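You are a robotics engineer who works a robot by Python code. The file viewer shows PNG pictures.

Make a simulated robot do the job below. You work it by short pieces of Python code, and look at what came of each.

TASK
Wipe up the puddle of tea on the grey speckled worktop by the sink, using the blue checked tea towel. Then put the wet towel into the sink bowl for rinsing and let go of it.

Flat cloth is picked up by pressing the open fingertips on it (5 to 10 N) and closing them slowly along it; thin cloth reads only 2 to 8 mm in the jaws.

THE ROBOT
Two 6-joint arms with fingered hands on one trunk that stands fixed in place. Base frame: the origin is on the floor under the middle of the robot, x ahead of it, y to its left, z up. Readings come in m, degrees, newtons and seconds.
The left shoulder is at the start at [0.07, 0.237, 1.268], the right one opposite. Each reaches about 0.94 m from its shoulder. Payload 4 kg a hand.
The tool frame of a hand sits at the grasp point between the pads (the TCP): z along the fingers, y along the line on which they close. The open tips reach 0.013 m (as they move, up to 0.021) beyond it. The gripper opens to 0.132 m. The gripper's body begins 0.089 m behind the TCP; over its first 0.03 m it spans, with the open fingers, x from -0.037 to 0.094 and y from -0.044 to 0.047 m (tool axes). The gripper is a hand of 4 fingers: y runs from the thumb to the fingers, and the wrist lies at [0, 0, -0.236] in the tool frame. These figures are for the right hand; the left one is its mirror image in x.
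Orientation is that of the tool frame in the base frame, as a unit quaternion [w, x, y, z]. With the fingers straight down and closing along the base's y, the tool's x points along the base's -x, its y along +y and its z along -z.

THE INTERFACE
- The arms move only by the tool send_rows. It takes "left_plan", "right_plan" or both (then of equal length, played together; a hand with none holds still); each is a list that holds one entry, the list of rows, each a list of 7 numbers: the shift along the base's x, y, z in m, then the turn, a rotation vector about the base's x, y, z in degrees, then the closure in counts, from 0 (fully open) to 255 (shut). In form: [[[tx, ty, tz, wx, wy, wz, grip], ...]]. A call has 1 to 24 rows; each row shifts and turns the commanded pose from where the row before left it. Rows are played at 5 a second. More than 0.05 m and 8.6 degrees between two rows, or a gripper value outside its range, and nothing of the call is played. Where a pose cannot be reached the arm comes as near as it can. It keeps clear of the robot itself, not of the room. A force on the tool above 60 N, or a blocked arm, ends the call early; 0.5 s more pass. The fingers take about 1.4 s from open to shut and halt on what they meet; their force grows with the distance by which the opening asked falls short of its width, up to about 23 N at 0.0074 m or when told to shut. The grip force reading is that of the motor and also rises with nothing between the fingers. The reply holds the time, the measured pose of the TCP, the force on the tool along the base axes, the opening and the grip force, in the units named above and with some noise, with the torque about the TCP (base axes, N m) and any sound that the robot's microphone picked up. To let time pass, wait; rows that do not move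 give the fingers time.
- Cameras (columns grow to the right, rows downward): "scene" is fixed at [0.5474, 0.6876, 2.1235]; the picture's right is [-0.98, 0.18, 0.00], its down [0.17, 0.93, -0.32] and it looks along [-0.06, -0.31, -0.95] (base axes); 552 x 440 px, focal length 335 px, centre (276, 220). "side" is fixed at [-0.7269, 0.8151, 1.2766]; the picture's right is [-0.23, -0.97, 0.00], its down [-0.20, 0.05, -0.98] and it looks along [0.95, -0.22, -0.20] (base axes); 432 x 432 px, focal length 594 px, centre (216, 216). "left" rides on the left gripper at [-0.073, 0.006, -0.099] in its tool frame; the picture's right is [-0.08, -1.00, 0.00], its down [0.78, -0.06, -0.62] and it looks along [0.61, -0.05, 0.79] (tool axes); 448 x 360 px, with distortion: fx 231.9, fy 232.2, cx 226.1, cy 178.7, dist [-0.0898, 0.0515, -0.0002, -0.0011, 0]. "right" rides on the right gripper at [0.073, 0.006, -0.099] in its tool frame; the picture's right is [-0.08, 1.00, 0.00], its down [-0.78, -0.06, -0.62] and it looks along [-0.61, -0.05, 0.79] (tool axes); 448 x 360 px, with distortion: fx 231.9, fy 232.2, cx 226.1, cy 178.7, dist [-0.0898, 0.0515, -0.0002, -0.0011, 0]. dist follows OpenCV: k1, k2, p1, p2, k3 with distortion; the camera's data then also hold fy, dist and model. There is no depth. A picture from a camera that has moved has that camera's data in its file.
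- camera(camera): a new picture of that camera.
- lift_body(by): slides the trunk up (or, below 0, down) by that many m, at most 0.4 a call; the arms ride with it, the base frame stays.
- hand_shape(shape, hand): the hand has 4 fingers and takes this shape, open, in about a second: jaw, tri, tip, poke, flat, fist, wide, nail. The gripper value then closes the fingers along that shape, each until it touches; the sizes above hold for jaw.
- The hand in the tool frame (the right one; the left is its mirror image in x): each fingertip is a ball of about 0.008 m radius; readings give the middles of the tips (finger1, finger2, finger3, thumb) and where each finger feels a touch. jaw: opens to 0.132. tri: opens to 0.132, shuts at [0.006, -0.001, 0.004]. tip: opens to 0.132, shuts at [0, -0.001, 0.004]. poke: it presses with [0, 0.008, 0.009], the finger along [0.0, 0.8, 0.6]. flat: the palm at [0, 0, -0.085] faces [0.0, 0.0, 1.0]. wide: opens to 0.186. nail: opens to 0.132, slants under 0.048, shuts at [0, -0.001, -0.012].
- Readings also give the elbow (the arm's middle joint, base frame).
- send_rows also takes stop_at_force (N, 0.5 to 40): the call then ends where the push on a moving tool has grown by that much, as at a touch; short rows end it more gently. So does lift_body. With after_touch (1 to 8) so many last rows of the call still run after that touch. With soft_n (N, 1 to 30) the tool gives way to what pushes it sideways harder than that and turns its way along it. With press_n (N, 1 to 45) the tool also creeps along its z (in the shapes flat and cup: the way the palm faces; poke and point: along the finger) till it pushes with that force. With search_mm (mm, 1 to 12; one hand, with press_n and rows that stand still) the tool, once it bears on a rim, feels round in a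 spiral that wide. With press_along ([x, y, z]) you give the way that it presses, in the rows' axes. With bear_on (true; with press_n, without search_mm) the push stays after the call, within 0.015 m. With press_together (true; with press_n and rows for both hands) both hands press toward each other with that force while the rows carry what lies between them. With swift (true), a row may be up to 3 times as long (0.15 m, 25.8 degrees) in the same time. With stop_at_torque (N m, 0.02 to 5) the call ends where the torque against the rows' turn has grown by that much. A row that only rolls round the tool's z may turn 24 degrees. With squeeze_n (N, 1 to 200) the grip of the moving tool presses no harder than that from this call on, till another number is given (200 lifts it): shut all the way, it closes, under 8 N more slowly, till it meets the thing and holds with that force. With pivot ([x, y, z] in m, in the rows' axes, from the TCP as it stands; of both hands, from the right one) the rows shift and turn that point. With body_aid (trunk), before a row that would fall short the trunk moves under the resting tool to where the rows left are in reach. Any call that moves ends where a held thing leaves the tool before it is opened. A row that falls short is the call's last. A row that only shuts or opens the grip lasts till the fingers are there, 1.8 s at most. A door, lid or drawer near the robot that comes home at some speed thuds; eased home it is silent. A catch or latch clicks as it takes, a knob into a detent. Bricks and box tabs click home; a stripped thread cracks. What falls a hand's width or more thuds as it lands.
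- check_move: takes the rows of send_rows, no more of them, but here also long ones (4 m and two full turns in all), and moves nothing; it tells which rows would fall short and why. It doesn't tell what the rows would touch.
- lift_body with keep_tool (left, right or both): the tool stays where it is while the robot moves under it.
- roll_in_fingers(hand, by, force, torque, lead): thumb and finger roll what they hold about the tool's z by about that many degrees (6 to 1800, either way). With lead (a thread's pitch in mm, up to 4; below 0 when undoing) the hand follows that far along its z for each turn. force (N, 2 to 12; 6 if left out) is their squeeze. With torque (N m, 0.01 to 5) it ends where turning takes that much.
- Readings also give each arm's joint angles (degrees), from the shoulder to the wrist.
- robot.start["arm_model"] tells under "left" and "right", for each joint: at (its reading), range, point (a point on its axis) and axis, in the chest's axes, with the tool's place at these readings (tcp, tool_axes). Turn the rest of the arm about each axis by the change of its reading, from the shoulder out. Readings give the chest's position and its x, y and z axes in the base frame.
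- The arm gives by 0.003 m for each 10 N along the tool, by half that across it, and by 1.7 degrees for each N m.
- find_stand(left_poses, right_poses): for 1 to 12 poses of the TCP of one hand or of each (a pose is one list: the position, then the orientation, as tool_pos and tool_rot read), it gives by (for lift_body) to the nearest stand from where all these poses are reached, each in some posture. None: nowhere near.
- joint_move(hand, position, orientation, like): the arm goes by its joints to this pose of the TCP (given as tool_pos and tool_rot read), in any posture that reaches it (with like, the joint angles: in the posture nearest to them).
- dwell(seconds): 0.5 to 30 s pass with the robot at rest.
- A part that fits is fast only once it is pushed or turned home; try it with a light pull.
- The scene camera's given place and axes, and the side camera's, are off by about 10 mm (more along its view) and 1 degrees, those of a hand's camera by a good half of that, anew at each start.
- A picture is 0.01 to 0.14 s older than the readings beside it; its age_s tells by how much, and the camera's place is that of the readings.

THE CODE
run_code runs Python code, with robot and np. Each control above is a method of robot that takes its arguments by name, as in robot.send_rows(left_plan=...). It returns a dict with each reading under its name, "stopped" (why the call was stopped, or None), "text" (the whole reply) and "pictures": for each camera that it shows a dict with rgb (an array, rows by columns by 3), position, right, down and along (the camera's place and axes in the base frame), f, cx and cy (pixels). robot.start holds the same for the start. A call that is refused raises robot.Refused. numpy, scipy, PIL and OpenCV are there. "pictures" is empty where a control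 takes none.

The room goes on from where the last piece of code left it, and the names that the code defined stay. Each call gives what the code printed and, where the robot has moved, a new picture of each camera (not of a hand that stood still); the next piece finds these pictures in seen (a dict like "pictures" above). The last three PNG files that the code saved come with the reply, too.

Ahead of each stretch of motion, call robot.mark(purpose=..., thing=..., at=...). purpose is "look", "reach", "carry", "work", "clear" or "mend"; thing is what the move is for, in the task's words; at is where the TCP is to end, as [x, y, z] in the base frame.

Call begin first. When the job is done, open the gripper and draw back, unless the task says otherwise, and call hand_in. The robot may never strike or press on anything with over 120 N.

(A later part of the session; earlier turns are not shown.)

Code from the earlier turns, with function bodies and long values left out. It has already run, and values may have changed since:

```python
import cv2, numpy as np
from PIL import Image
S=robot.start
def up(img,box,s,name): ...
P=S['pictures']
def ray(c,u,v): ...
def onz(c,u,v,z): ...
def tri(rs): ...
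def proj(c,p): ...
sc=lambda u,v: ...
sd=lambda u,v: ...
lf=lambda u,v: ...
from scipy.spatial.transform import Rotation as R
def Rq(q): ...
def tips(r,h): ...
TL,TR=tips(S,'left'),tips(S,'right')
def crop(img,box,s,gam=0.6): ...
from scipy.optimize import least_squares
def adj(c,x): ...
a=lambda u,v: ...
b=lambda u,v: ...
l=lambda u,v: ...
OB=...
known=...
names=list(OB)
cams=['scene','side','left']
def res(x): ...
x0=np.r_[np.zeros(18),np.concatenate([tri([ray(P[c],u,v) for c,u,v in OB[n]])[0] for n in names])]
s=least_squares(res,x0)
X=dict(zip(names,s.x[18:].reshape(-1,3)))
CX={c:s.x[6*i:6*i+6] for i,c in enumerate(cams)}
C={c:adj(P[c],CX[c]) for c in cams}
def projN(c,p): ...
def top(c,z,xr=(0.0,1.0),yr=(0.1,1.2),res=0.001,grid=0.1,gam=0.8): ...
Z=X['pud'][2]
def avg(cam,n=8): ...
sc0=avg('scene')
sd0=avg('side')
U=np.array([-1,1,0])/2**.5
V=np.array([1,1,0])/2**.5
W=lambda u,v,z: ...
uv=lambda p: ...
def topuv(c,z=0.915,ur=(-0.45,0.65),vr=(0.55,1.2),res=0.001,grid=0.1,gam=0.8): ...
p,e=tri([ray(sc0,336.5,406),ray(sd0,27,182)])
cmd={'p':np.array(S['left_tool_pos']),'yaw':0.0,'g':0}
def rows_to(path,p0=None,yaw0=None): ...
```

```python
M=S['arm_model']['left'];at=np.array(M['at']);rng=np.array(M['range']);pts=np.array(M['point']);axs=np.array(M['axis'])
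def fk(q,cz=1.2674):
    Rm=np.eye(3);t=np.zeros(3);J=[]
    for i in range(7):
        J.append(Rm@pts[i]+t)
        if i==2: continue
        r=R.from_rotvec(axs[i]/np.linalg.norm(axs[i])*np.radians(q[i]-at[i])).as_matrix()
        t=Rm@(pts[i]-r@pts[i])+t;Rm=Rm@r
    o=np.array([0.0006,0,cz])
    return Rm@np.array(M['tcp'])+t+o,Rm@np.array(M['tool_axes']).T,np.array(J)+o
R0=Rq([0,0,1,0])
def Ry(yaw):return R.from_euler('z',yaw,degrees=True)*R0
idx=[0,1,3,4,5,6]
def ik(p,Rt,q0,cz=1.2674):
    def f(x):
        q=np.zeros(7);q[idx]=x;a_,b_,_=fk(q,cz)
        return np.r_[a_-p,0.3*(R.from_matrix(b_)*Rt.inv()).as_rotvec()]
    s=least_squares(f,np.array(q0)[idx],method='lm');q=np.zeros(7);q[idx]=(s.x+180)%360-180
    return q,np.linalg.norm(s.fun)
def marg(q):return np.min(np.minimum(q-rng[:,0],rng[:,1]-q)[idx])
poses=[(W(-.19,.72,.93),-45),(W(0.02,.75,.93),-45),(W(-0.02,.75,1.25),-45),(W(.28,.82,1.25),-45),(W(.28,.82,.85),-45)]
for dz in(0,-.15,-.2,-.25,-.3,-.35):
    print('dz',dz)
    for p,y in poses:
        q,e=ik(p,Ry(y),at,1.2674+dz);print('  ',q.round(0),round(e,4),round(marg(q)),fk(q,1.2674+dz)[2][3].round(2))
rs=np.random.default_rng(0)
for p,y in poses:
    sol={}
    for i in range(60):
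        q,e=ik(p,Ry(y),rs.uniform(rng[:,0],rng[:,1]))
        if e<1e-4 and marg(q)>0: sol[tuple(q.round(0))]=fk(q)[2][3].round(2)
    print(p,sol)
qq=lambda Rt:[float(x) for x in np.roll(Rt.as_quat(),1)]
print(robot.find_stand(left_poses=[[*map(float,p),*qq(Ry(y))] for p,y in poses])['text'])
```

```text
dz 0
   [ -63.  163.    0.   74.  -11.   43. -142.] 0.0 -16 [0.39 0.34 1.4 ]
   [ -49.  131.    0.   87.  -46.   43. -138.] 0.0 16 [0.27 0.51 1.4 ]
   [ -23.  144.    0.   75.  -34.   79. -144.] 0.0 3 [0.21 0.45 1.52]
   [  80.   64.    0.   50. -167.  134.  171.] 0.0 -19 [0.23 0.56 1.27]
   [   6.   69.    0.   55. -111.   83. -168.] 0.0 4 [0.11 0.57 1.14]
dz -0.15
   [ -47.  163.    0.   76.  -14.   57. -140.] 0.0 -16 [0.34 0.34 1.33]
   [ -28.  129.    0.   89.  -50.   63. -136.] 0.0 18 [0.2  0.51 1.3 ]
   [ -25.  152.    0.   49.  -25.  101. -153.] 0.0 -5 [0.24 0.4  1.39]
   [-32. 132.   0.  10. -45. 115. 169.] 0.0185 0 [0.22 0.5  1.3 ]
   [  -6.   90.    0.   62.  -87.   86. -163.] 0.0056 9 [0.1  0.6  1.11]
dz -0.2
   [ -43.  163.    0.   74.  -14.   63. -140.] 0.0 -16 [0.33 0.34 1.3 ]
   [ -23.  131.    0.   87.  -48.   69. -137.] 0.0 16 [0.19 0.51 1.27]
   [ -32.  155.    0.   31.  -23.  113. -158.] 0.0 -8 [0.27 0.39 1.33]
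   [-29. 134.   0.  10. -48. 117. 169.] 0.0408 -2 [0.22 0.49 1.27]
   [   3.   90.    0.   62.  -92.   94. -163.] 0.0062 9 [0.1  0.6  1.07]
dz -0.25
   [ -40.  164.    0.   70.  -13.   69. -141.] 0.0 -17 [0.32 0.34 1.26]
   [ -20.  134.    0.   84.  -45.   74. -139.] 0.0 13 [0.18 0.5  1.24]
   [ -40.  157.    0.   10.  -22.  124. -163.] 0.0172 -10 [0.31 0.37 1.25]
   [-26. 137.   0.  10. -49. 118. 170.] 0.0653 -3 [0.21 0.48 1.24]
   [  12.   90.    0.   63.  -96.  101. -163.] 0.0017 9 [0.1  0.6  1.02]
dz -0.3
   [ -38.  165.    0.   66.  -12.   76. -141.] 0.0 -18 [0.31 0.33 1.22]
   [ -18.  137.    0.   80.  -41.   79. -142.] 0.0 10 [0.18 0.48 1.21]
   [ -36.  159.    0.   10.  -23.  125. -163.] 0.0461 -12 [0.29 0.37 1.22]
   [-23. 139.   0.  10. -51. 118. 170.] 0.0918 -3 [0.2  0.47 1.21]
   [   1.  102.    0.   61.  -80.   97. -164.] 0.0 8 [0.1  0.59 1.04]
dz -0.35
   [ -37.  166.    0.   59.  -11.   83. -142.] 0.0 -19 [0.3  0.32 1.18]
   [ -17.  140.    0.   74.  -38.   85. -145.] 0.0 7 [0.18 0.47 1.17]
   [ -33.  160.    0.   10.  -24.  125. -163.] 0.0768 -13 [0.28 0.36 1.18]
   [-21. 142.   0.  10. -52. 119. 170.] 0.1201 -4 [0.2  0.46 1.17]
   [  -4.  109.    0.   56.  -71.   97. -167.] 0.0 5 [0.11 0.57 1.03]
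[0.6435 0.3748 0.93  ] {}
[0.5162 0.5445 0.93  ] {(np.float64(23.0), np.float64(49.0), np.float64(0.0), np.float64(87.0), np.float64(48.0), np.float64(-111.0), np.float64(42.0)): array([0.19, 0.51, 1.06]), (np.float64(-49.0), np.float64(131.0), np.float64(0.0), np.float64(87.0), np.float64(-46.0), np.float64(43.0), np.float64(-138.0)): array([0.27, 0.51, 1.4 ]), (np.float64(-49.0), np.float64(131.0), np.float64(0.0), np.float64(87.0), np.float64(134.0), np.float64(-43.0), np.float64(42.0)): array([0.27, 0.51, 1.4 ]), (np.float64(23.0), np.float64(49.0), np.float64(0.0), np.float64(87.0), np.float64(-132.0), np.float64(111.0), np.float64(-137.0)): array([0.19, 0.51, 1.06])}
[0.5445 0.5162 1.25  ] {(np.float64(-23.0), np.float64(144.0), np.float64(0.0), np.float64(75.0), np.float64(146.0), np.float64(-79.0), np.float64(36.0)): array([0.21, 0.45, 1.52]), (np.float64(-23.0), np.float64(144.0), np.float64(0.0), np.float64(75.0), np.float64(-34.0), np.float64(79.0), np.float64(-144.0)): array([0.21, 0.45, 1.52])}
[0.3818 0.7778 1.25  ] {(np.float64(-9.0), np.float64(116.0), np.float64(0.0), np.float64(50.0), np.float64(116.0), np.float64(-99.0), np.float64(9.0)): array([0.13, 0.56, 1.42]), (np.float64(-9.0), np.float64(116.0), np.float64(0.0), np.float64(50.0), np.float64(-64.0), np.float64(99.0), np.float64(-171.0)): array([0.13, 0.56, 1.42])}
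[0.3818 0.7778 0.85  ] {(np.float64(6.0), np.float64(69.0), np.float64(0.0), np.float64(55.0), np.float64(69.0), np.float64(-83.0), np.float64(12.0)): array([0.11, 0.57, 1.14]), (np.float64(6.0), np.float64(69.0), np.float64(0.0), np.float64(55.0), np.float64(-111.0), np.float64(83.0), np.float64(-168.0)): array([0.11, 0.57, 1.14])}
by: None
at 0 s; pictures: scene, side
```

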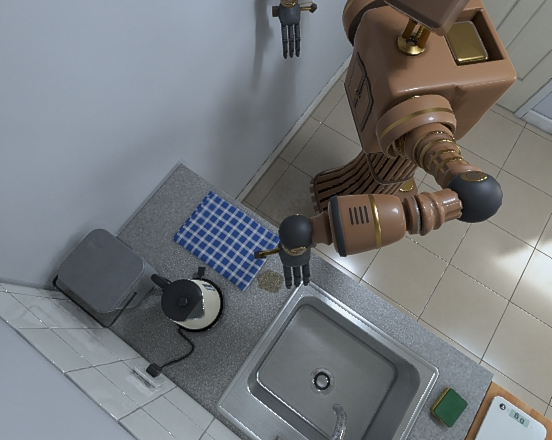

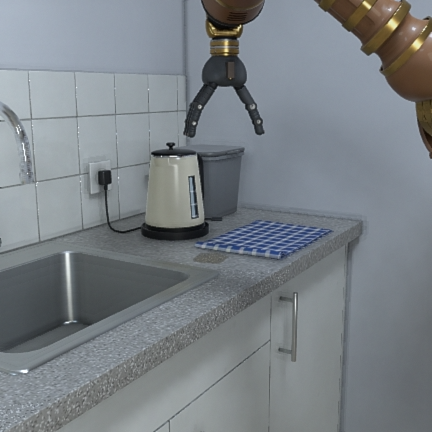

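```python
q_dn=np.array([23,30,0,87,-132,111,-137.])
for dz in(0.05,.1,.15,.19):
    print('dz',dz)
    for p,y in [(W(-.19,.72,1.0),-45),(W(-.19,.72,.93),-45),(W(-.16,.72,.93),-45),(W(-.06,.75,.93),-45),(W(0.03,.75,.93),-45),(W(0,.75,1.05),-45),(W(0,.75,1.18),-45),(W(.28,.82,1.18),-45),(W(.28,.82,.85),-45)]:
        q,e=ik(p,Ry(y),q_dn,1.2674+dz);print('  ',uv(p),q.round(0),round(e,4),round(marg(q)),fk(q,1.2674+dz)[2][3].round(2))
for ps in ([(W(-.19,.72,.93),-45)],[(W(-.19,.72,.93),-45),(W(-.19,.72,.98),-45),(W(0.03,.75,.93),-45),(W(.28,.82,.85),-45)]):
    print(robot.find_stand(left_poses=[[*map(float,p),*qq(Ry(y))] for p,y in ps])['text'])
print('elbow up map')
for u in(-.1,-.12,-.14,-.16):
    print(u,[ (v,int(ik(W(u,v,.93),Ry(-45),at,1.2674-.05)[0][1])) for v in(.68,.72,.76,.78)])
```

```text
dz 0.05
   [-0.19  0.72  1.  ] [  44.   17.    0.   74. -166.  119. -140.] 0.0 -4 [0.33 0.34 1.09]
   [-0.19  0.72  0.93] [  40.   16.    0.   70. -167.  111. -141.] 0.0 -3 [0.32 0.34 1.07]
   [-0.16  0.72  0.93] [  37.   19.    0.   75. -163.  112. -140.] 0.0 1 [0.3  0.36 1.07]
   [-0.06  0.75  0.93] [  30.   33.    0.   78. -150.  110. -142.] 0.0 5 [0.25 0.43 1.07]
   [0.03 0.75 0.93] [  18.   48.    0.   84. -133.  105. -139.] 0.0 10 [0.18 0.5  1.1 ]
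   [-0.    0.75  1.05] [  32.   47.    0.   88. -134.  121. -137.] 0.0 -6 [0.23 0.5  1.13]
   [-0.    0.75  1.18] [  50.   45.    0.   86. -138.  137. -139.] 0.0 -22 [0.28 0.49 1.18]
   [0.28 0.82 1.18] [  31.   82.    0.   62. -112.  113. -165.] 0.0 2 [0.12 0.59 1.29]
   [0.28 0.82 0.85] [-84. 118.   0.  47.  -7.  45. 168.] 0.0 -18 [0.24 0.55 1.3 ]
dz 0.1
   [-0.19  0.72  1.  ] [  41.   16.    0.   72. -167.  113. -140.] 0.0 -3 [0.32 0.34 1.13]
   [-0.19  0.72  0.93] [  38.   15.    0.   65. -168.  104. -141.] 0.0 -4 [0.31 0.33 1.11]
   [-0.16  0.72  0.93] [  34.   18.    0.   70. -164.  105. -141.] 0.0 0 [0.29 0.35 1.1 ]
   [-0.06  0.75  0.93] [  28.   31.    0.   74. -152.  104. -144.] 0.0 11 [0.24 0.42 1.11]
   [0.03 0.75 0.93] [  17.   45.    0.   80. -137.  100. -142.] 0.0 15 [0.17 0.49 1.13]
   [-0.    0.75  1.05] [  27.   46.    0.   87. -135.  115. -138.] 0.0 0 [0.21 0.49 1.16]
   [-0.    0.75  1.18] [  43.   47.    0.   88. -135.  131. -137.] 0.0 -16 [0.26 0.5  1.21]
   [0.28 0.82 1.18] [   9.   90.    0.   62.  -94.   98. -163.] 0.0041 9 [0.1  0.6  1.37]
   [0.28 0.82 0.85] [  18.   56.    0.   36. -126.   76. -179.] 0.0 -7 [0.16 0.53 1.19]
dz 0.15
   [-0.19  0.72  1.  ] [  39.   15.    0.   67. -167.  107. -141.] 0.0 -3 [0.31 0.33 1.17]
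   [-0.19  0.72  0.93] [  37.   14.    0.   59. -169.   96. -142.] 0.0 -5 [0.3  0.32 1.16]
   [-0.16  0.72  0.93] [  33.   17.    0.   64. -165.   98. -143.] 0.0 -1 [0.28 0.34 1.15]
   [-0.06  0.75  0.93] [  27.   29.    0.   68. -154.   97. -146.] 0.0 10 [0.24 0.41 1.15]
   [0.03 0.75 0.93] [  16.   41.    0.   74. -141.   94. -145.] 0.0 21 [0.18 0.47 1.17]
   [-0.    0.75  1.05] [  24.   44.    0.   84. -138.  110. -139.] 0.0 5 [0.2  0.48 1.19]
   [-0.    0.75  1.18] [  36.   47.    0.   88. -134.  125. -136.] 0.0 -10 [0.24 0.5  1.24]
   [0.28 0.82 1.18] [  -0.   90.    0.   62.  -90.   91. -163.] 0.0066 9 [0.1  0.6  1.42]
   [0.28 0.82 0.85] [  35.   50.    0.   10. -137.   65.  169.] 0.0034 3 [0.23 0.51 1.25]
dz 0.19
   [-0.19  0.72  1.  ] [  37.   15.    0.   63. -168.  101. -142.] 0.0 -4 [0.31 0.33 1.2 ]
   [-0.19  0.72  0.93] [  37.   13.    0.   52. -169.   90. -143.] 0.0 -5 [0.31 0.32 1.2 ]
   [-0.16  0.72  0.93] [  33.   16.    0.   57. -166.   92. -144.] 0.0 -2 [0.28 0.34 1.19]
   [-0.06  0.75  0.93] [  27.   27.    0.   62. -156.   91. -148.] 0.0 8 [0.24 0.4  1.19]
   [0.03 0.75 0.93] [  17.   38.    0.   69. -144.   89. -148.] 0.0 20 [0.18 0.46 1.2 ]
   [-0.    0.75  1.05] [  22.   42.    0.   81. -140.  105. -141.] 0.0 10 [0.2  0.48 1.22]
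   [-0.    0.75  1.18] [  31.   47.    0.   88. -134.  120. -137.] 0.0 -5 [0.22 0.5  1.26]
   [0.28 0.82 1.18] [  -8.   90.    0.   62.  -86.   84. -163.] 0.0048 9 [0.1  0.6  1.45]
   [0.28 0.82 0.85] [  32.   48.    0.   10. -135.   60.  169.] 0.0198 3 [0.22 0.5  1.27]
by: 0.1
by: None
elbow up map
-0.1 [(0.68, 150), (0.72, 150), (0.76, 150), (0.78, 150)]
-0.12 [(0.68, 154), (0.72, 153), (0.76, 153), (0.78, 153)]
-0.14 [(0.68, 157), (0.72, 156), (0.76, 155), (0.78, 155)]
-0.16 [(0.68, 160), (0.72, 159), (0.76, 158), (0.78, 158)]
at 0 s; pictures: scene, side
```

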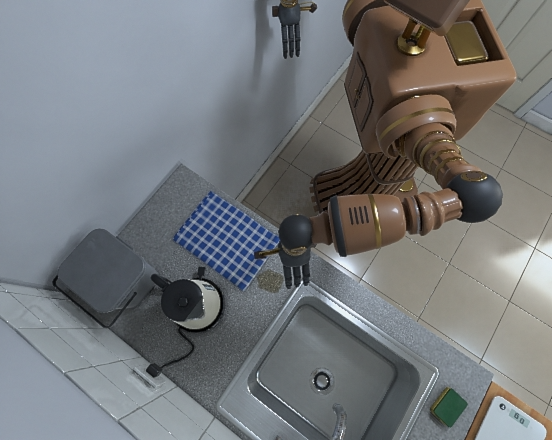

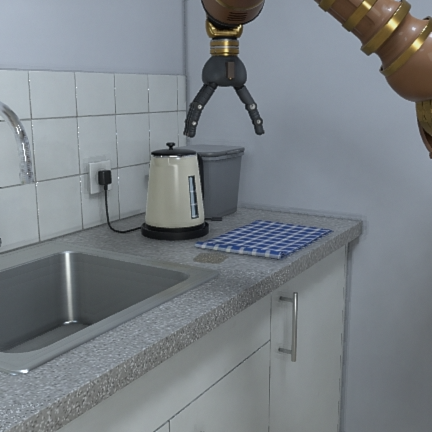

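```python
cz=1.2674+0.12
qs,_=ik(np.array(S['left_tool_pos']),Ry(0),at,cz);print(qs.round(0))
for u in(-.15,-.14,-.13):
  for z in(1.0,.97,.93):
    q,e=ik(W(u,.72,z),Ry(-45),q_dn,cz);print(u,z,q.round(1),marg(q).round(1))
qe,_=ik(W(-.14,.72,.98),Ry(-45),q_dn,cz)
for s_ in np.linspace(0,1,11):
    p,Rm,J=fk(qs+(qe-qs)*s_,cz);print(uv(p),Rm[:,2].round(2),'elbow',uv(J[3]).round(2))
def Rt(yaw,tilt):  # tilt>0: fingers lean toward +v (away from the robot)
    return R.from_rotvec(-U*np.radians(tilt))*Ry(yaw)
print(Rt(-45,20).apply([0,0,1]))
q=qe
for p,y,t in[(W(0,.75,.93),-45,0),(W(0,.75,1.05),-45,8),(W(0.03,.77,1.2),-45,22),(W(0.15,.8,1.22),-40,22),(W(.28,.83,1.2),-35,20),(W(.28,.83,1.0),-35,15),(W(.27,.84,.83),-35,15),(W(.2,.75,1.1),-35,15)]:
    q,e=ik(p,Rt(y,t),q,cz);print(uv(p),q.round(0),round(e,4),marg(q).round(0))
```

```text
[-18. 123.   0. 102. -61.  66. -79.]
-0.15 1.0 [  35.5   20.7    0.    76.2 -161.8  112.5 -140.2] 2.2
-0.15 0.97 [  34.    20.1    0.    73.6 -162.5  108.5 -140.9] 1.5
-0.15 0.93 [  32.6   19.1    0.    69.4 -163.6  102.9 -141.8] 0.4
-0.14 1.0 [  34.4   22.     0.    77.5 -160.4  112.8 -140. ] 2.2
-0.14 0.97 [  32.9   21.3    0.    75.  -161.2  108.8 -140.7] 2.8
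-0.14 0.93 [  31.4   20.3    0.    70.8 -162.3  103.2 -141.7] 1.7
-0.13 1.0 [  33.3   23.3    0.    78.8 -158.9  112.9 -139.8] 2.1
-0.13 0.97 [  31.8   22.6    0.    76.3 -159.8  109.  -140.5] 4.2
-0.13 0.93 [  30.3   21.5    0.    72.1 -161.   103.5 -141.6] 3.0
[0.0199 0.6942 1.2033] [ 0. -0. -1.] elbow [0.27 0.49 1.56]
[0.0506 0.7257 1.1966] [ 0.06  0.02 -1.  ] elbow [0.31 0.49 1.52]
[0.0766 0.7517 1.1798] [ 0.11  0.03 -0.99] elbow [0.34 0.49 1.46]
[0.0944 0.7717 1.1542] [ 0.14  0.05 -0.99] elbow [0.35 0.49 1.4 ]
[0.1011 0.7853 1.1218] [ 0.16  0.05 -0.99] elbow [0.34 0.49 1.34]
[0.0942 0.7924 1.0856] [ 0.16  0.06 -0.99] elbow [0.33 0.49 1.28]
[0.0726 0.7926 1.0493] [ 0.15  0.05 -0.99] elbow [0.29 0.49 1.23]
[0.0362 0.7858 1.0169] [ 0.12  0.04 -0.99] elbow [0.25 0.49 1.19]
[-0.0133  0.7716  0.9925] [ 0.09  0.02 -1.  ] elbow [0.19 0.48 1.15]
[-0.0733  0.7497  0.9794] [ 0.04  0.01 -1.  ] elbow [0.13 0.47 1.13]
[-0.14  0.72  0.98] [-0. -0. -1.] elbow [0.06 0.46 1.13]
[ 0.2418  0.2418 -0.9397]
[-0.    0.75  0.93] [  20.   39.    0.   76. -143.   99. -144.] 0.0 16.0
[-0.    0.75  1.05] [  20.   47.    0.   94. -138.  107. -134.] 0.0 8.0
[0.03 0.77 1.2 ] [  24.   64.    0.  105. -129.  108. -127.] 0.0 7.0
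[0.15 0.8  1.22] [   9.   90.    0.   93. -105.   88. -128.] 0.034 27.0
[0.28 0.83 1.2 ] [   8.   90.    0.   66. -100.   86. -149.] 0.0595 23.0
[0.28 0.83 1.  ] [ -29.   90.    0.   68.  -85.   51. -146.] 0.0178 26.0
[0.27 0.84 0.83] [   6.   55.    0.   46. -123.   56. -161.] 0.0 11.0
[0.2  0.75 1.1 ] [ -10.   90.    0.   88. -100.   78. -124.] 0.0724 37.0
at 0 s; pictures: none, as the robot has not moved
```

```python
def show(r,h='left'):
    print('t',r['t'],'stopped',r['stopped'],'uvz',uv(np.array(r[h+'_tool_pos'])),'F',r[h+'_contact_force'],'open',r[h+'_opening'],'gf',r[h+'_grip_force'],'q',r[h+'_joint angles'],'chest',r['chest position'])
ph=W(-.135,.72,.975)
robot.mark(purpose='reach',thing='blue checked tea towel',at=[float(x) for x in W(-.135,.72,.935)])
r=robot.lift_body(by=0.12,keep_tool='left');show(r)
qe,_=ik(ph,Ry(-45),q_dn,r['chest position'][2])
r=robot.joint_move(hand='left',position=[float(x) for x in ph],orientation=qq(Ry(-45)),like=[float(x) for x in qe]);show(r);print(r['text'])
```

```text
t 2.5 stopped None uvz [0.0201 0.6941 1.2028] F [0.0, -0.4, 0.1] open 0.1319 gf 0.1 q [-17.3, 122.8, 0.0, 102.0, -61.0, 66.6, -79.0] chest [0.0005, 0.0003, 1.3855]
t 7.8 stopped None uvz [-0.136   0.7211  0.976 ] F [-1.3, -0.3, 0.3] open 0.132 gf 0.1 q [32.8, 22.1, 0.0, 75.9, -160.1, 109.6, -140.4] chest [0.0006, 0.0007, 1.3867]
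t: 7.8
left_tool_pos: [0.6061, 0.4137, 0.976]
left_tool_rot: [-0.001, 0.38, 0.925, -0.001]
left_contact_force: [-1.3, -0.3, 0.3]
left_moment: [0.01, 0.04, -0.02]
left_opening: 0.132
left_grip_force: 0.1
left_shape: jaw
left_fingertips: [[-0.0238, 0.0744, 0.0052], [-0.0002, 0.0741, 0.0056], [0.0226, 0.0733, 0.0047], [-0.0003, -0.0756, 0.0034]]
left_joint angles: [32.8, 22.1, 0.0, 75.9, -160.1, 109.6, -140.4]
left_elbow: [0.2748, 0.3699, 1.1265]
right_tool_pos: [0.3318, -0.3313, 1.2313]
right_tool_rot: [0.0, 0.001, 1.0, 0.0]
right_contact_force: [0.0, 0.1, -1.0]
right_moment: [0.02, -0.03, 0.02]
right_opening: 0.1321
right_grip_force: 0.1
right_shape: jaw
right_fingertips: [[0.0229, 0.0744, 0.0045], [-0.0003, 0.0733, 0.0051], [-0.0231, 0.0743, 0.0054], [-0.0001, -0.0755, 0.0039]]
right_joint angles: [5.7, 120.0, 0.0, 141.7, 114.1, -70.7, -44.0]
right_elbow: [0.0868, -0.5455, 1.568]
trunk travel left (down, up): [-0.87, 0.07]
chest position: [0.0006, 0.0007, 1.3867]
chest axes: [[1.0, 0.0001, -0.0002], [-0.0001, 1.0, 0.0001], [0.0002, -0.0001, 1.0]]
at 8 s; pictures: scene, right, left, side
```

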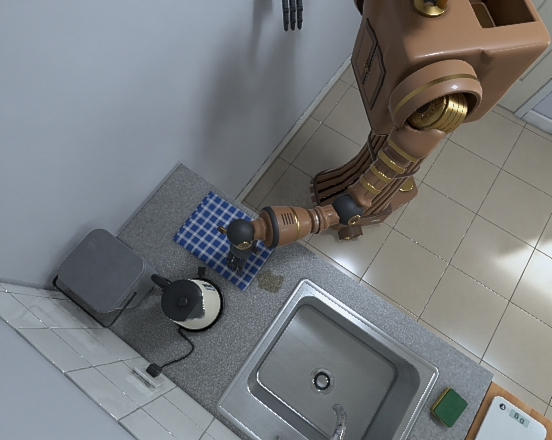

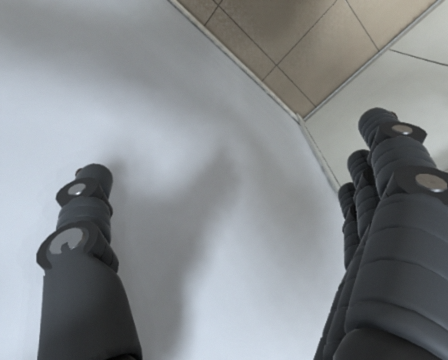

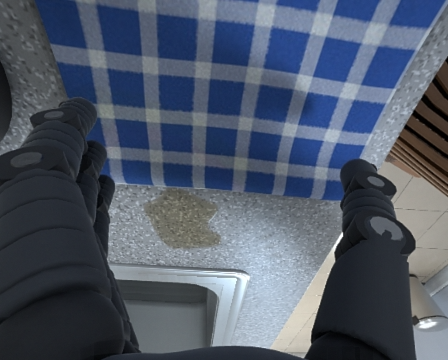

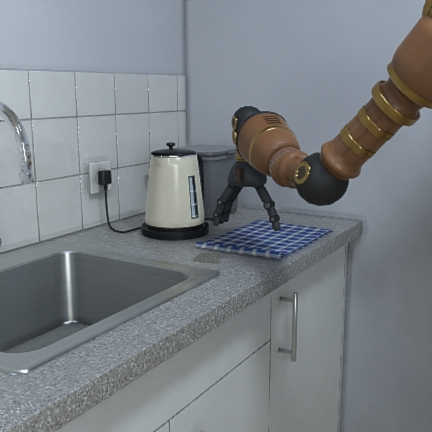

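```python
lc=avg('left',5);sc1=avg('scene',6)
Image.fromarray(np.hstack([topuv(lc,.915,(-.25,.15),(.56,.9),.0007,.05),topuv(sc1,.915,(-.25,.15),(.56,.9),.0007,.05)])).save('a.png')
print(tri([ray(lc,182,217),ray(sc1,270,280.5),ray(sd0,209.5,257.5)]))
```

```text
(array([0.5493, 0.5198, 0.9076]), [0.0039, 0.004, 0.0027])
at 8 s; pictures: a.png
```

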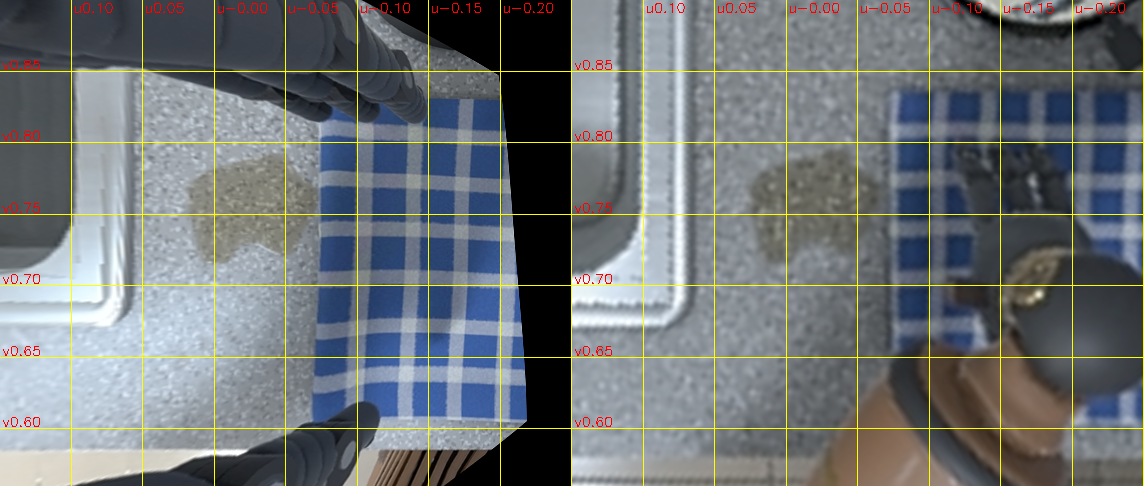

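```python
r=robot.send_rows(left_plan=[[[0,0,-0.005,0,0,0,0]]*11],stop_at_force=4);show(r);print(r['text'][:900])
```

```text
t 10.7 stopped stopped in row 11 (left hand): the force on the tool changed by as much as was asked; the commanded pose now lies on the row's line, as far along as the tool got uvz [-0.1356  0.7204  0.9255] F [-0.1, 0.3, 0.8] open 0.132 gf 0.1 q [31.0, 20.8, 0.0, 71.0, -161.6, 103.0, -141.6] chest [0.0008, 0.0009, 1.3867]
t: 10.7
left_tool_pos: [0.6053, 0.4135, 0.9255]
left_tool_rot: [0.0, 0.38, 0.925, -0.001]
left_contact_force: [-0.1, 0.3, 0.8]
left_moment: [0.05, 0.01, -0.01]
left_opening: 0.132
left_grip_force: 0.1
left_shape: jaw
left_fingertips: [[-0.0238, 0.0744, 0.0052], [-0.0002, 0.0741, 0.0056], [0.0226, 0.0733, 0.0047], [-0.0005, -0.0764, 0.0027]]
left_joint angles: [31.0, 20.8, 0.0, 71.0, -161.6, 103.0, -141.6]
left_elbow: [0.2722, 0.3651, 1.1171]
right_tool_pos: [0.332, -0.3311, 1.2312]
right_tool_rot: [0.0, 0.001, 1.0, 0.0]
right_contact_force: [0.8, 0.9, -0.8]
right_moment: [-0.02, 0.0, 0.03]
right_opening: 0.1321
right_grip_force: 0.1
right_shape: jaw
right_fingertips: [[0.0229, 0.0744, 0.0045], [-0.0003, 0.0733, 0.0051], [-0.0231, 0.0743, 0.0054], [-0.0001, -0.0755, 0.0039]]
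right_joint angles: [5.7, 120.0, 0.0, 141.7, 114.2, -70.7, -44.0]
right_elbow: [0.0839, -0.5478, 1.5707]
left joint
at 11 s; pictures: scene, left, side
```

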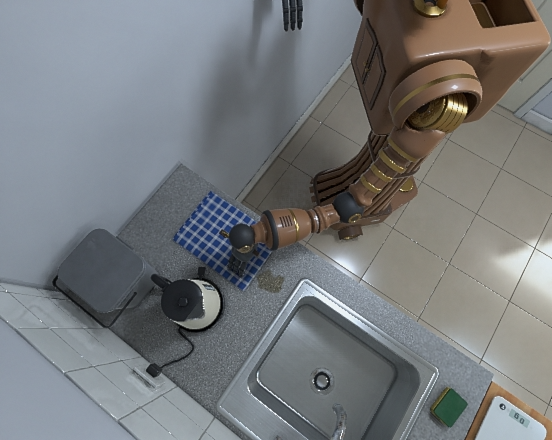

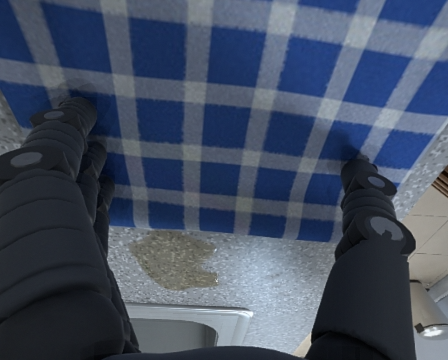

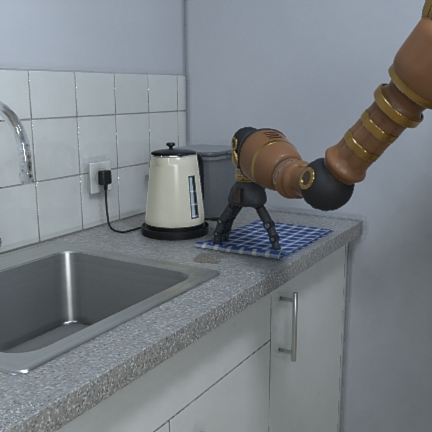

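```python
robot.mark(purpose='reach',thing='blue checked tea towel',at=[float(x) for x in W(-.135,.72,.925)])
g=[0,0,0]+list(np.linspace(0,255,20)[1:].round().astype(int))+[255,255]
r=robot.send_rows(left_plan=[[[0,0,0,0,0,0,int(x)] for x in g]],press_n=7);show(r);print(r['text'])
```

```text
t 18.6 stopped None uvz [-0.1356  0.7205  0.9252] F [0.6, 0.1, 7.3] open 0.0168 gf 22.8 q [30.9, 20.7, 0.0, 70.9, -161.8, 102.6, -141.7] chest [0.0002, -0.001, 1.3872]
t: 18.6
left_tool_pos: [0.6053, 0.4136, 0.9252]
left_tool_rot: [0.003, 0.382, 0.924, 0.001]
left_contact_force: [0.6, 0.1, 7.3]
left_mean force: [0.13, 0.27, 6.78]
left_moment: [0.01, -0.02, 0.04]
left_opening: 0.0168
left_grip_force: 22.8
left_shape: jaw
left_fingertips: [[-0.0226, 0.012, 0.0028], [-0.0002, 0.0143, 0.0044], [0.0234, 0.0122, 0.005], [-0.0003, -0.013, 0.0002]]
left_joint angles: [30.9, 20.7, 0.0, 70.9, -161.8, 102.6, -141.7]
left_elbow: [0.2702, 0.3643, 1.1133]
right_tool_pos: [0.3305, -0.3322, 1.2312]
right_tool_rot: [0.0, 0.001, 1.0, 0.0]
right_contact_force: [0.3, 0.0, 0.0]
right_mean force: [-0.04, -0.03, 0.05]
right_moment: [-0.01, 0.01, 0.0]
right_opening: 0.1321
right_grip_force: 0.0
right_shape: jaw
right_fingertips: [[0.0229, 0.0744, 0.0045], [-0.0003, 0.0733, 0.0051], [-0.0231, 0.0743, 0.0054], [-0.0001, -0.0755, 0.0039]]
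right_joint angles: [5.7, 120.0, 0.0, 141.7, 114.1, -70.7, -44.0]
right_elbow: [0.0834, -0.5474, 1.5687]
left joints allow a turn about the tool's z of: [30.0, -310.0]
trunk travel left (down, up): [-0.869, 0.071]
chest position: [0.0002, -0.001, 1.3872]
chest axes: [[1.0, 0.0001, 0.0004], [-0.0001, 1.0, 0.0005], [-0.0004, -0.0005, 1.0]]
at 19 s; pictures: scene, left, side
```

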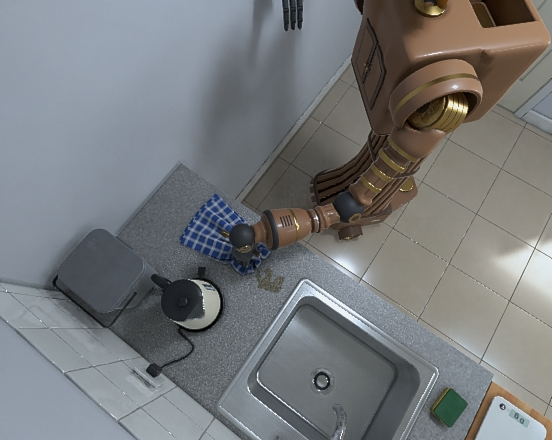

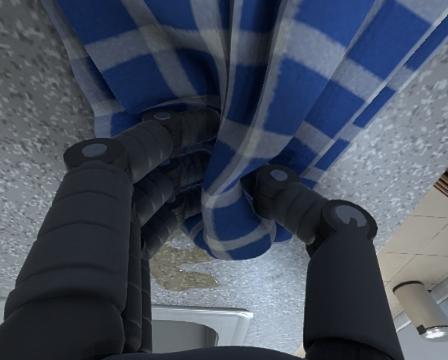

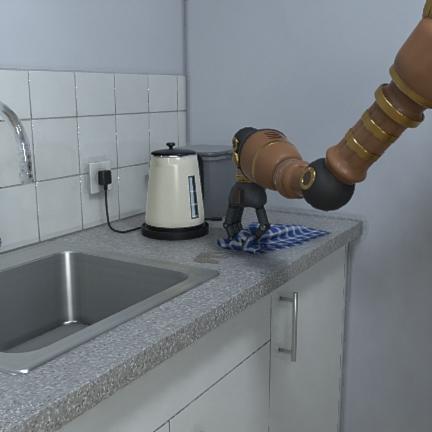

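```python
lc=avg('left',4);sc1=avg('scene',6);sd1=avg('side',6)
Image.fromarray(topuv(sc1,.91,(-.45,.15),(.56,.95),.0006,.05)).save('a.png')
Image.fromarray(crop(sd1['rgb'],(185,190,340,275),7,0.8)).save('b.png')
Image.fromarray(crop(lc['rgb'],(40,40,400,340),3,0.7)).save('c.png')
```

```text
at 19 s; pictures: a.png, b.png, c.png
```

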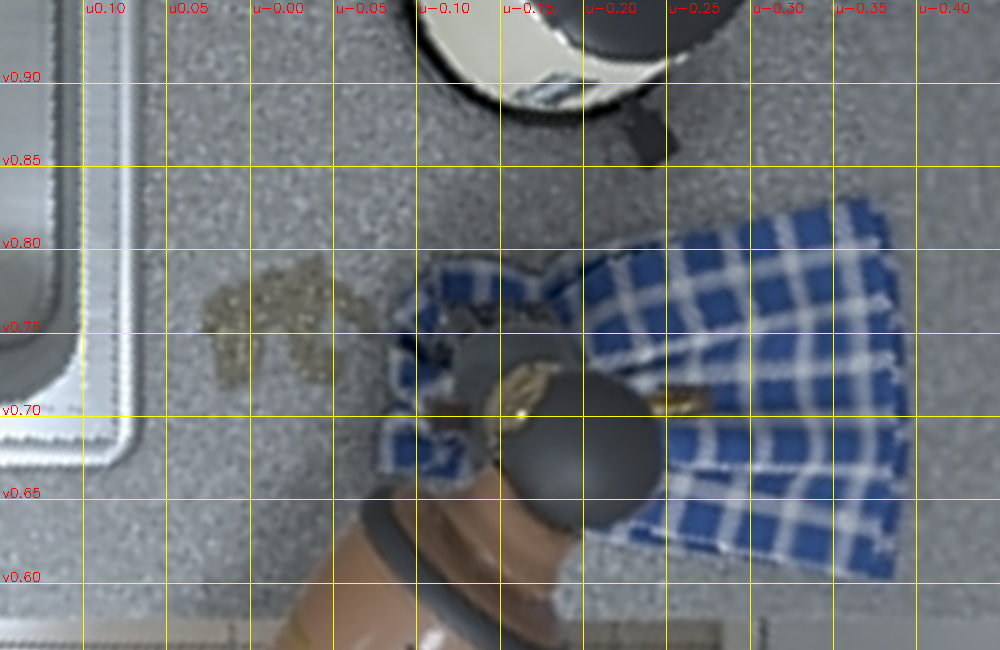

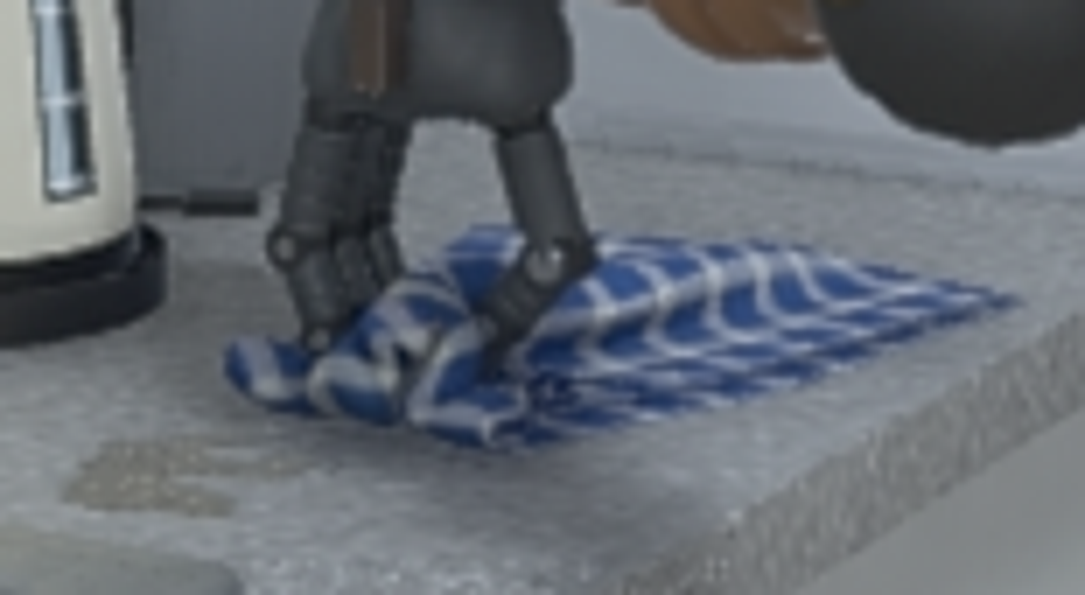

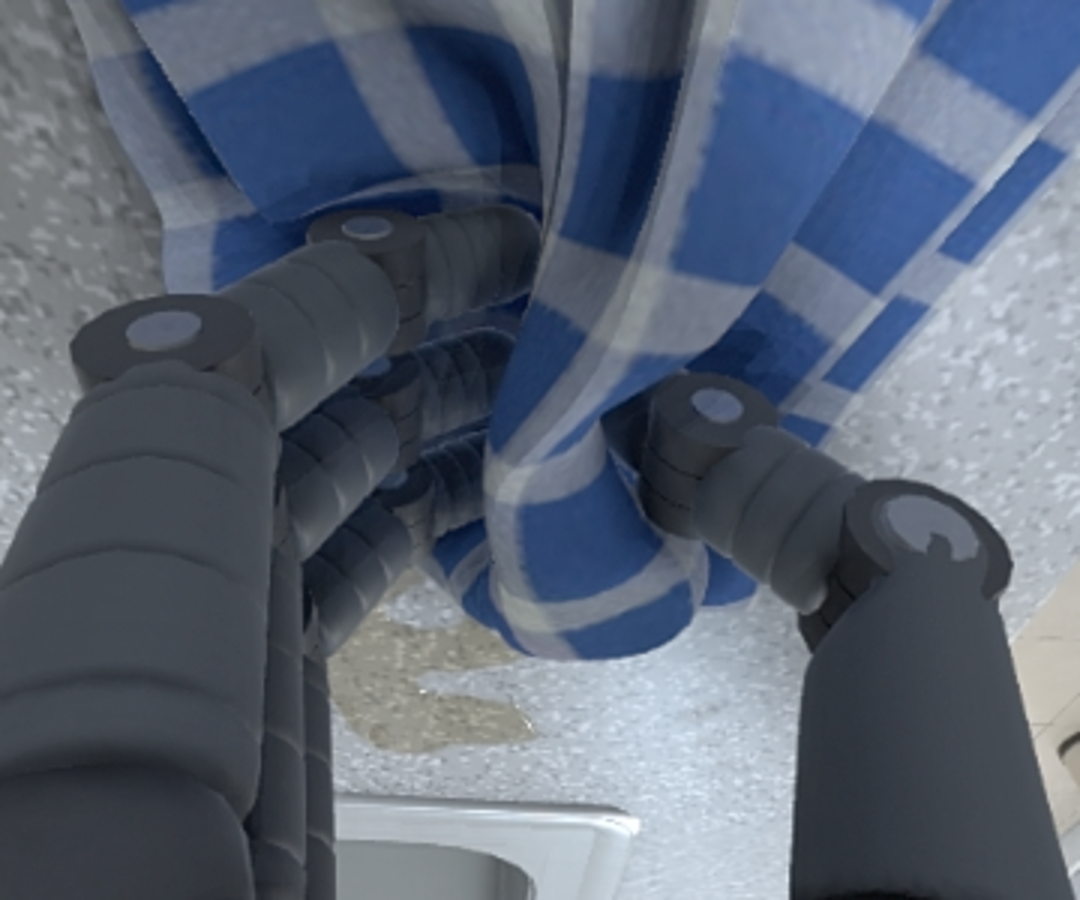

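```python
from scipy.interpolate import CubicSpline
def spline_pts(way,n):
    way=np.array(way,float);d=np.r_[0,np.cumsum(np.linalg.norm(np.diff(way,axis=0),axis=1))]
    cs=CubicSpline(d,way,bc_type='natural');f=cs(np.linspace(0,d[-1],600))
    s_=np.r_[0,np.cumsum(np.linalg.norm(np.diff(f,axis=0),axis=1))]
    t=np.linspace(0,s_[-1],n+1)
    return np.stack([np.interp(t,s_,f[:,k]) for k in range(f.shape[1])],1)
def wipe_rows(pts):
    return [[*map(float,d[0]*U+d[1]*V),0.,0.,0.,255] for d in np.diff(pts,axis=0)]
pts_=spline_pts([(-.135,.72),(-.10,.742),(-.05,.755),(0.005,.756)],20)
robot.mark(purpose='work',thing='puddle of tea',at=[float(x) for x in W(.005,.756,.925)])
r=robot.send_rows(left_plan=[wipe_rows(pts_)],press_n=5);show(r)
def look(n=4):
    global lc,sc1,sd1
    lc=avg('left',2);sc1=avg('scene',n);sd1=avg('side',n)
    Image.fromarray(topuv(sc1,.91,(-.40,.20),(.56,.95),.0006,.05)).save('a.png')
    Image.fromarray(crop(sd1['rgb'],(150,190,320,290),6,0.8)).save('b.png')
    Image.fromarray(crop(lc['rgb'],(0,0,448,360),2,0.7)).save('c.png')
look()
```

```text
t 22.9 stopped None uvz [0.0027 0.7562 0.9259] F [1.4, -0.2, 5.6] open 0.0165 gf 23.2 q [20.7, 38.8, 0.0, 74.6, -143.5, 98.3, -144.6] chest [0.0005, -0.0009, 1.3872]
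at 23 s; pictures: scene, left, side, a.png, b.png, c.png
```

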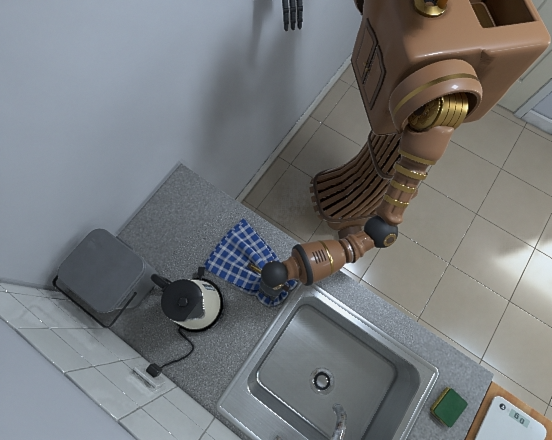

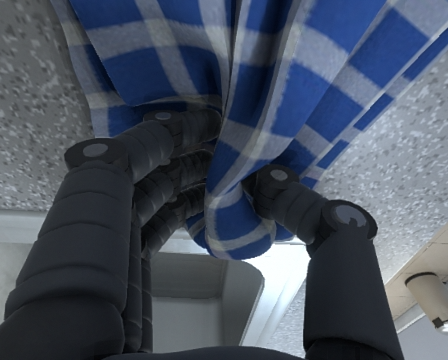

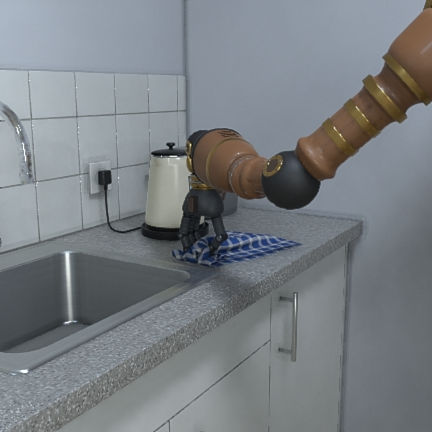

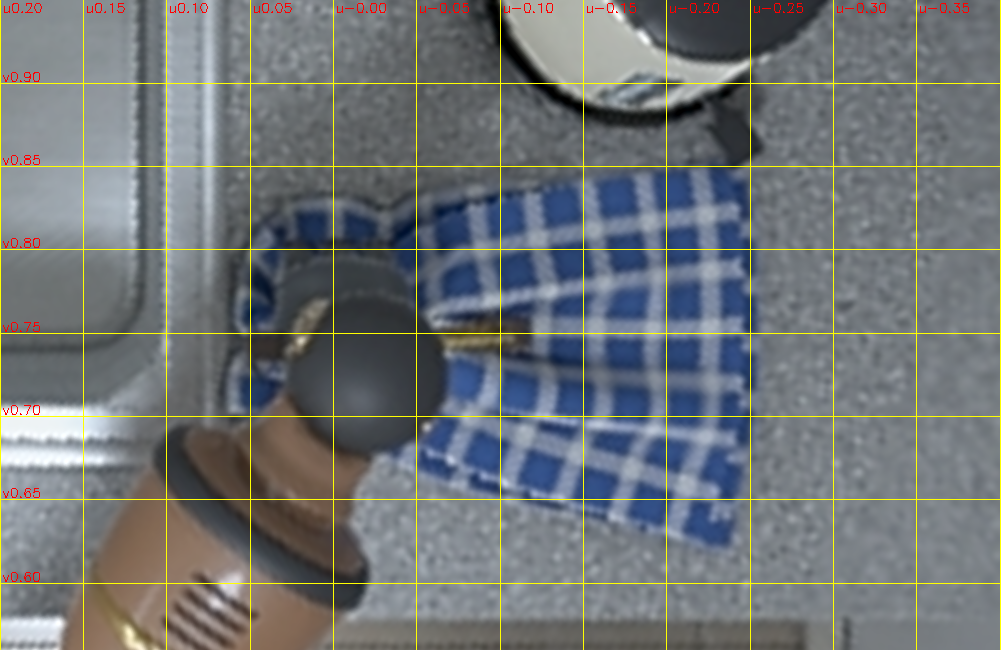

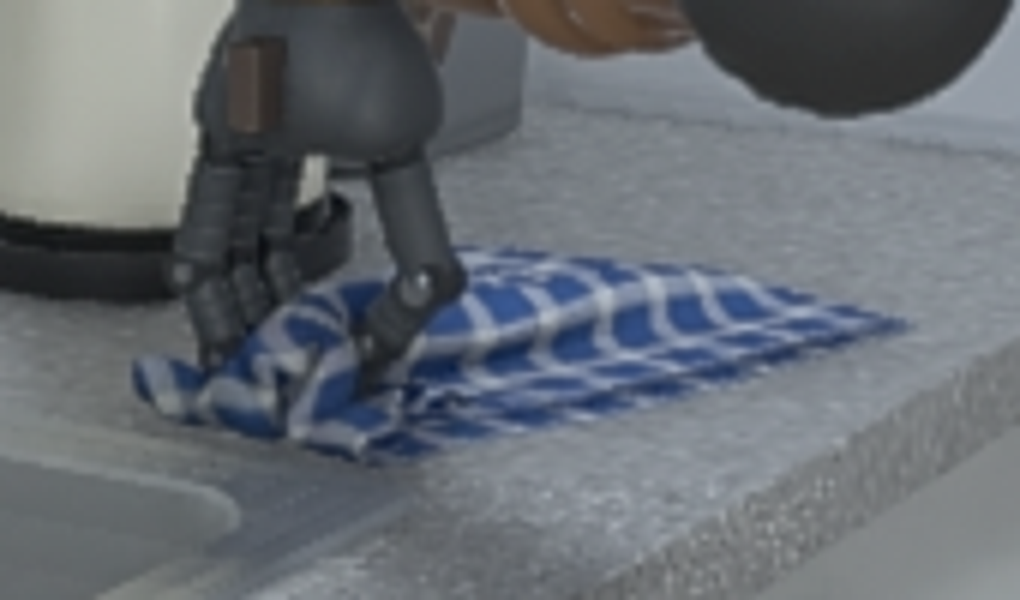

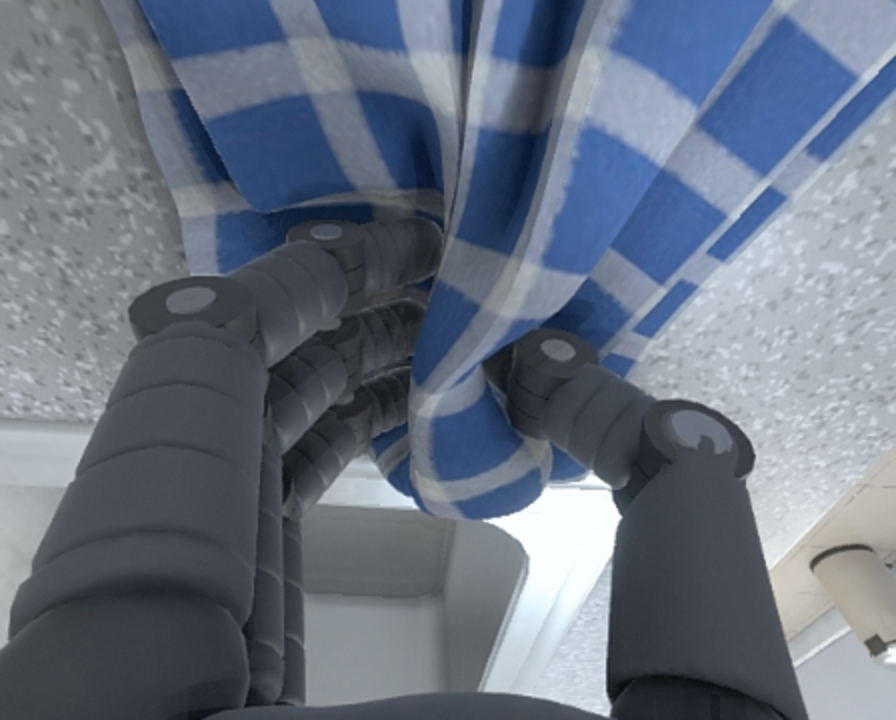

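```python
robot.mark(purpose='work',thing='puddle of tea',at=[float(x) for x in W(.005,.756,.925)])
th=np.linspace(0,2*np.pi,25)
for ru,rv in((0.030,0.032),(0.022,0.028)):
    loop=np.stack([ru*np.cos(th),-rv*np.sin(th)],1)
    r=robot.send_rows(left_plan=[wipe_rows(loop)],press_n=6);show(r)
    if r['stopped']:break
look()
```

```text
t 28.2 stopped None uvz [0.0033 0.758  0.9262] F [3.2, 1.6, 7.2] open 0.0162 gf 22.8 q [20.8, 38.8, 0.0, 74.4, -143.7, 98.1, -144.7] chest [0.0002, -0.0008, 1.3872]
t 33.5 stopped None uvz [0.0034 0.758  0.9262] F [2.4, 2.0, 6.4] open 0.0159 gf 22.8 q [20.8, 38.9, 0.0, 74.5, -143.7, 98.1, -144.7] chest [0.0003, -0.0009, 1.3872]
at 34 s; pictures: scene, side, a.png, b.png, c.png
```

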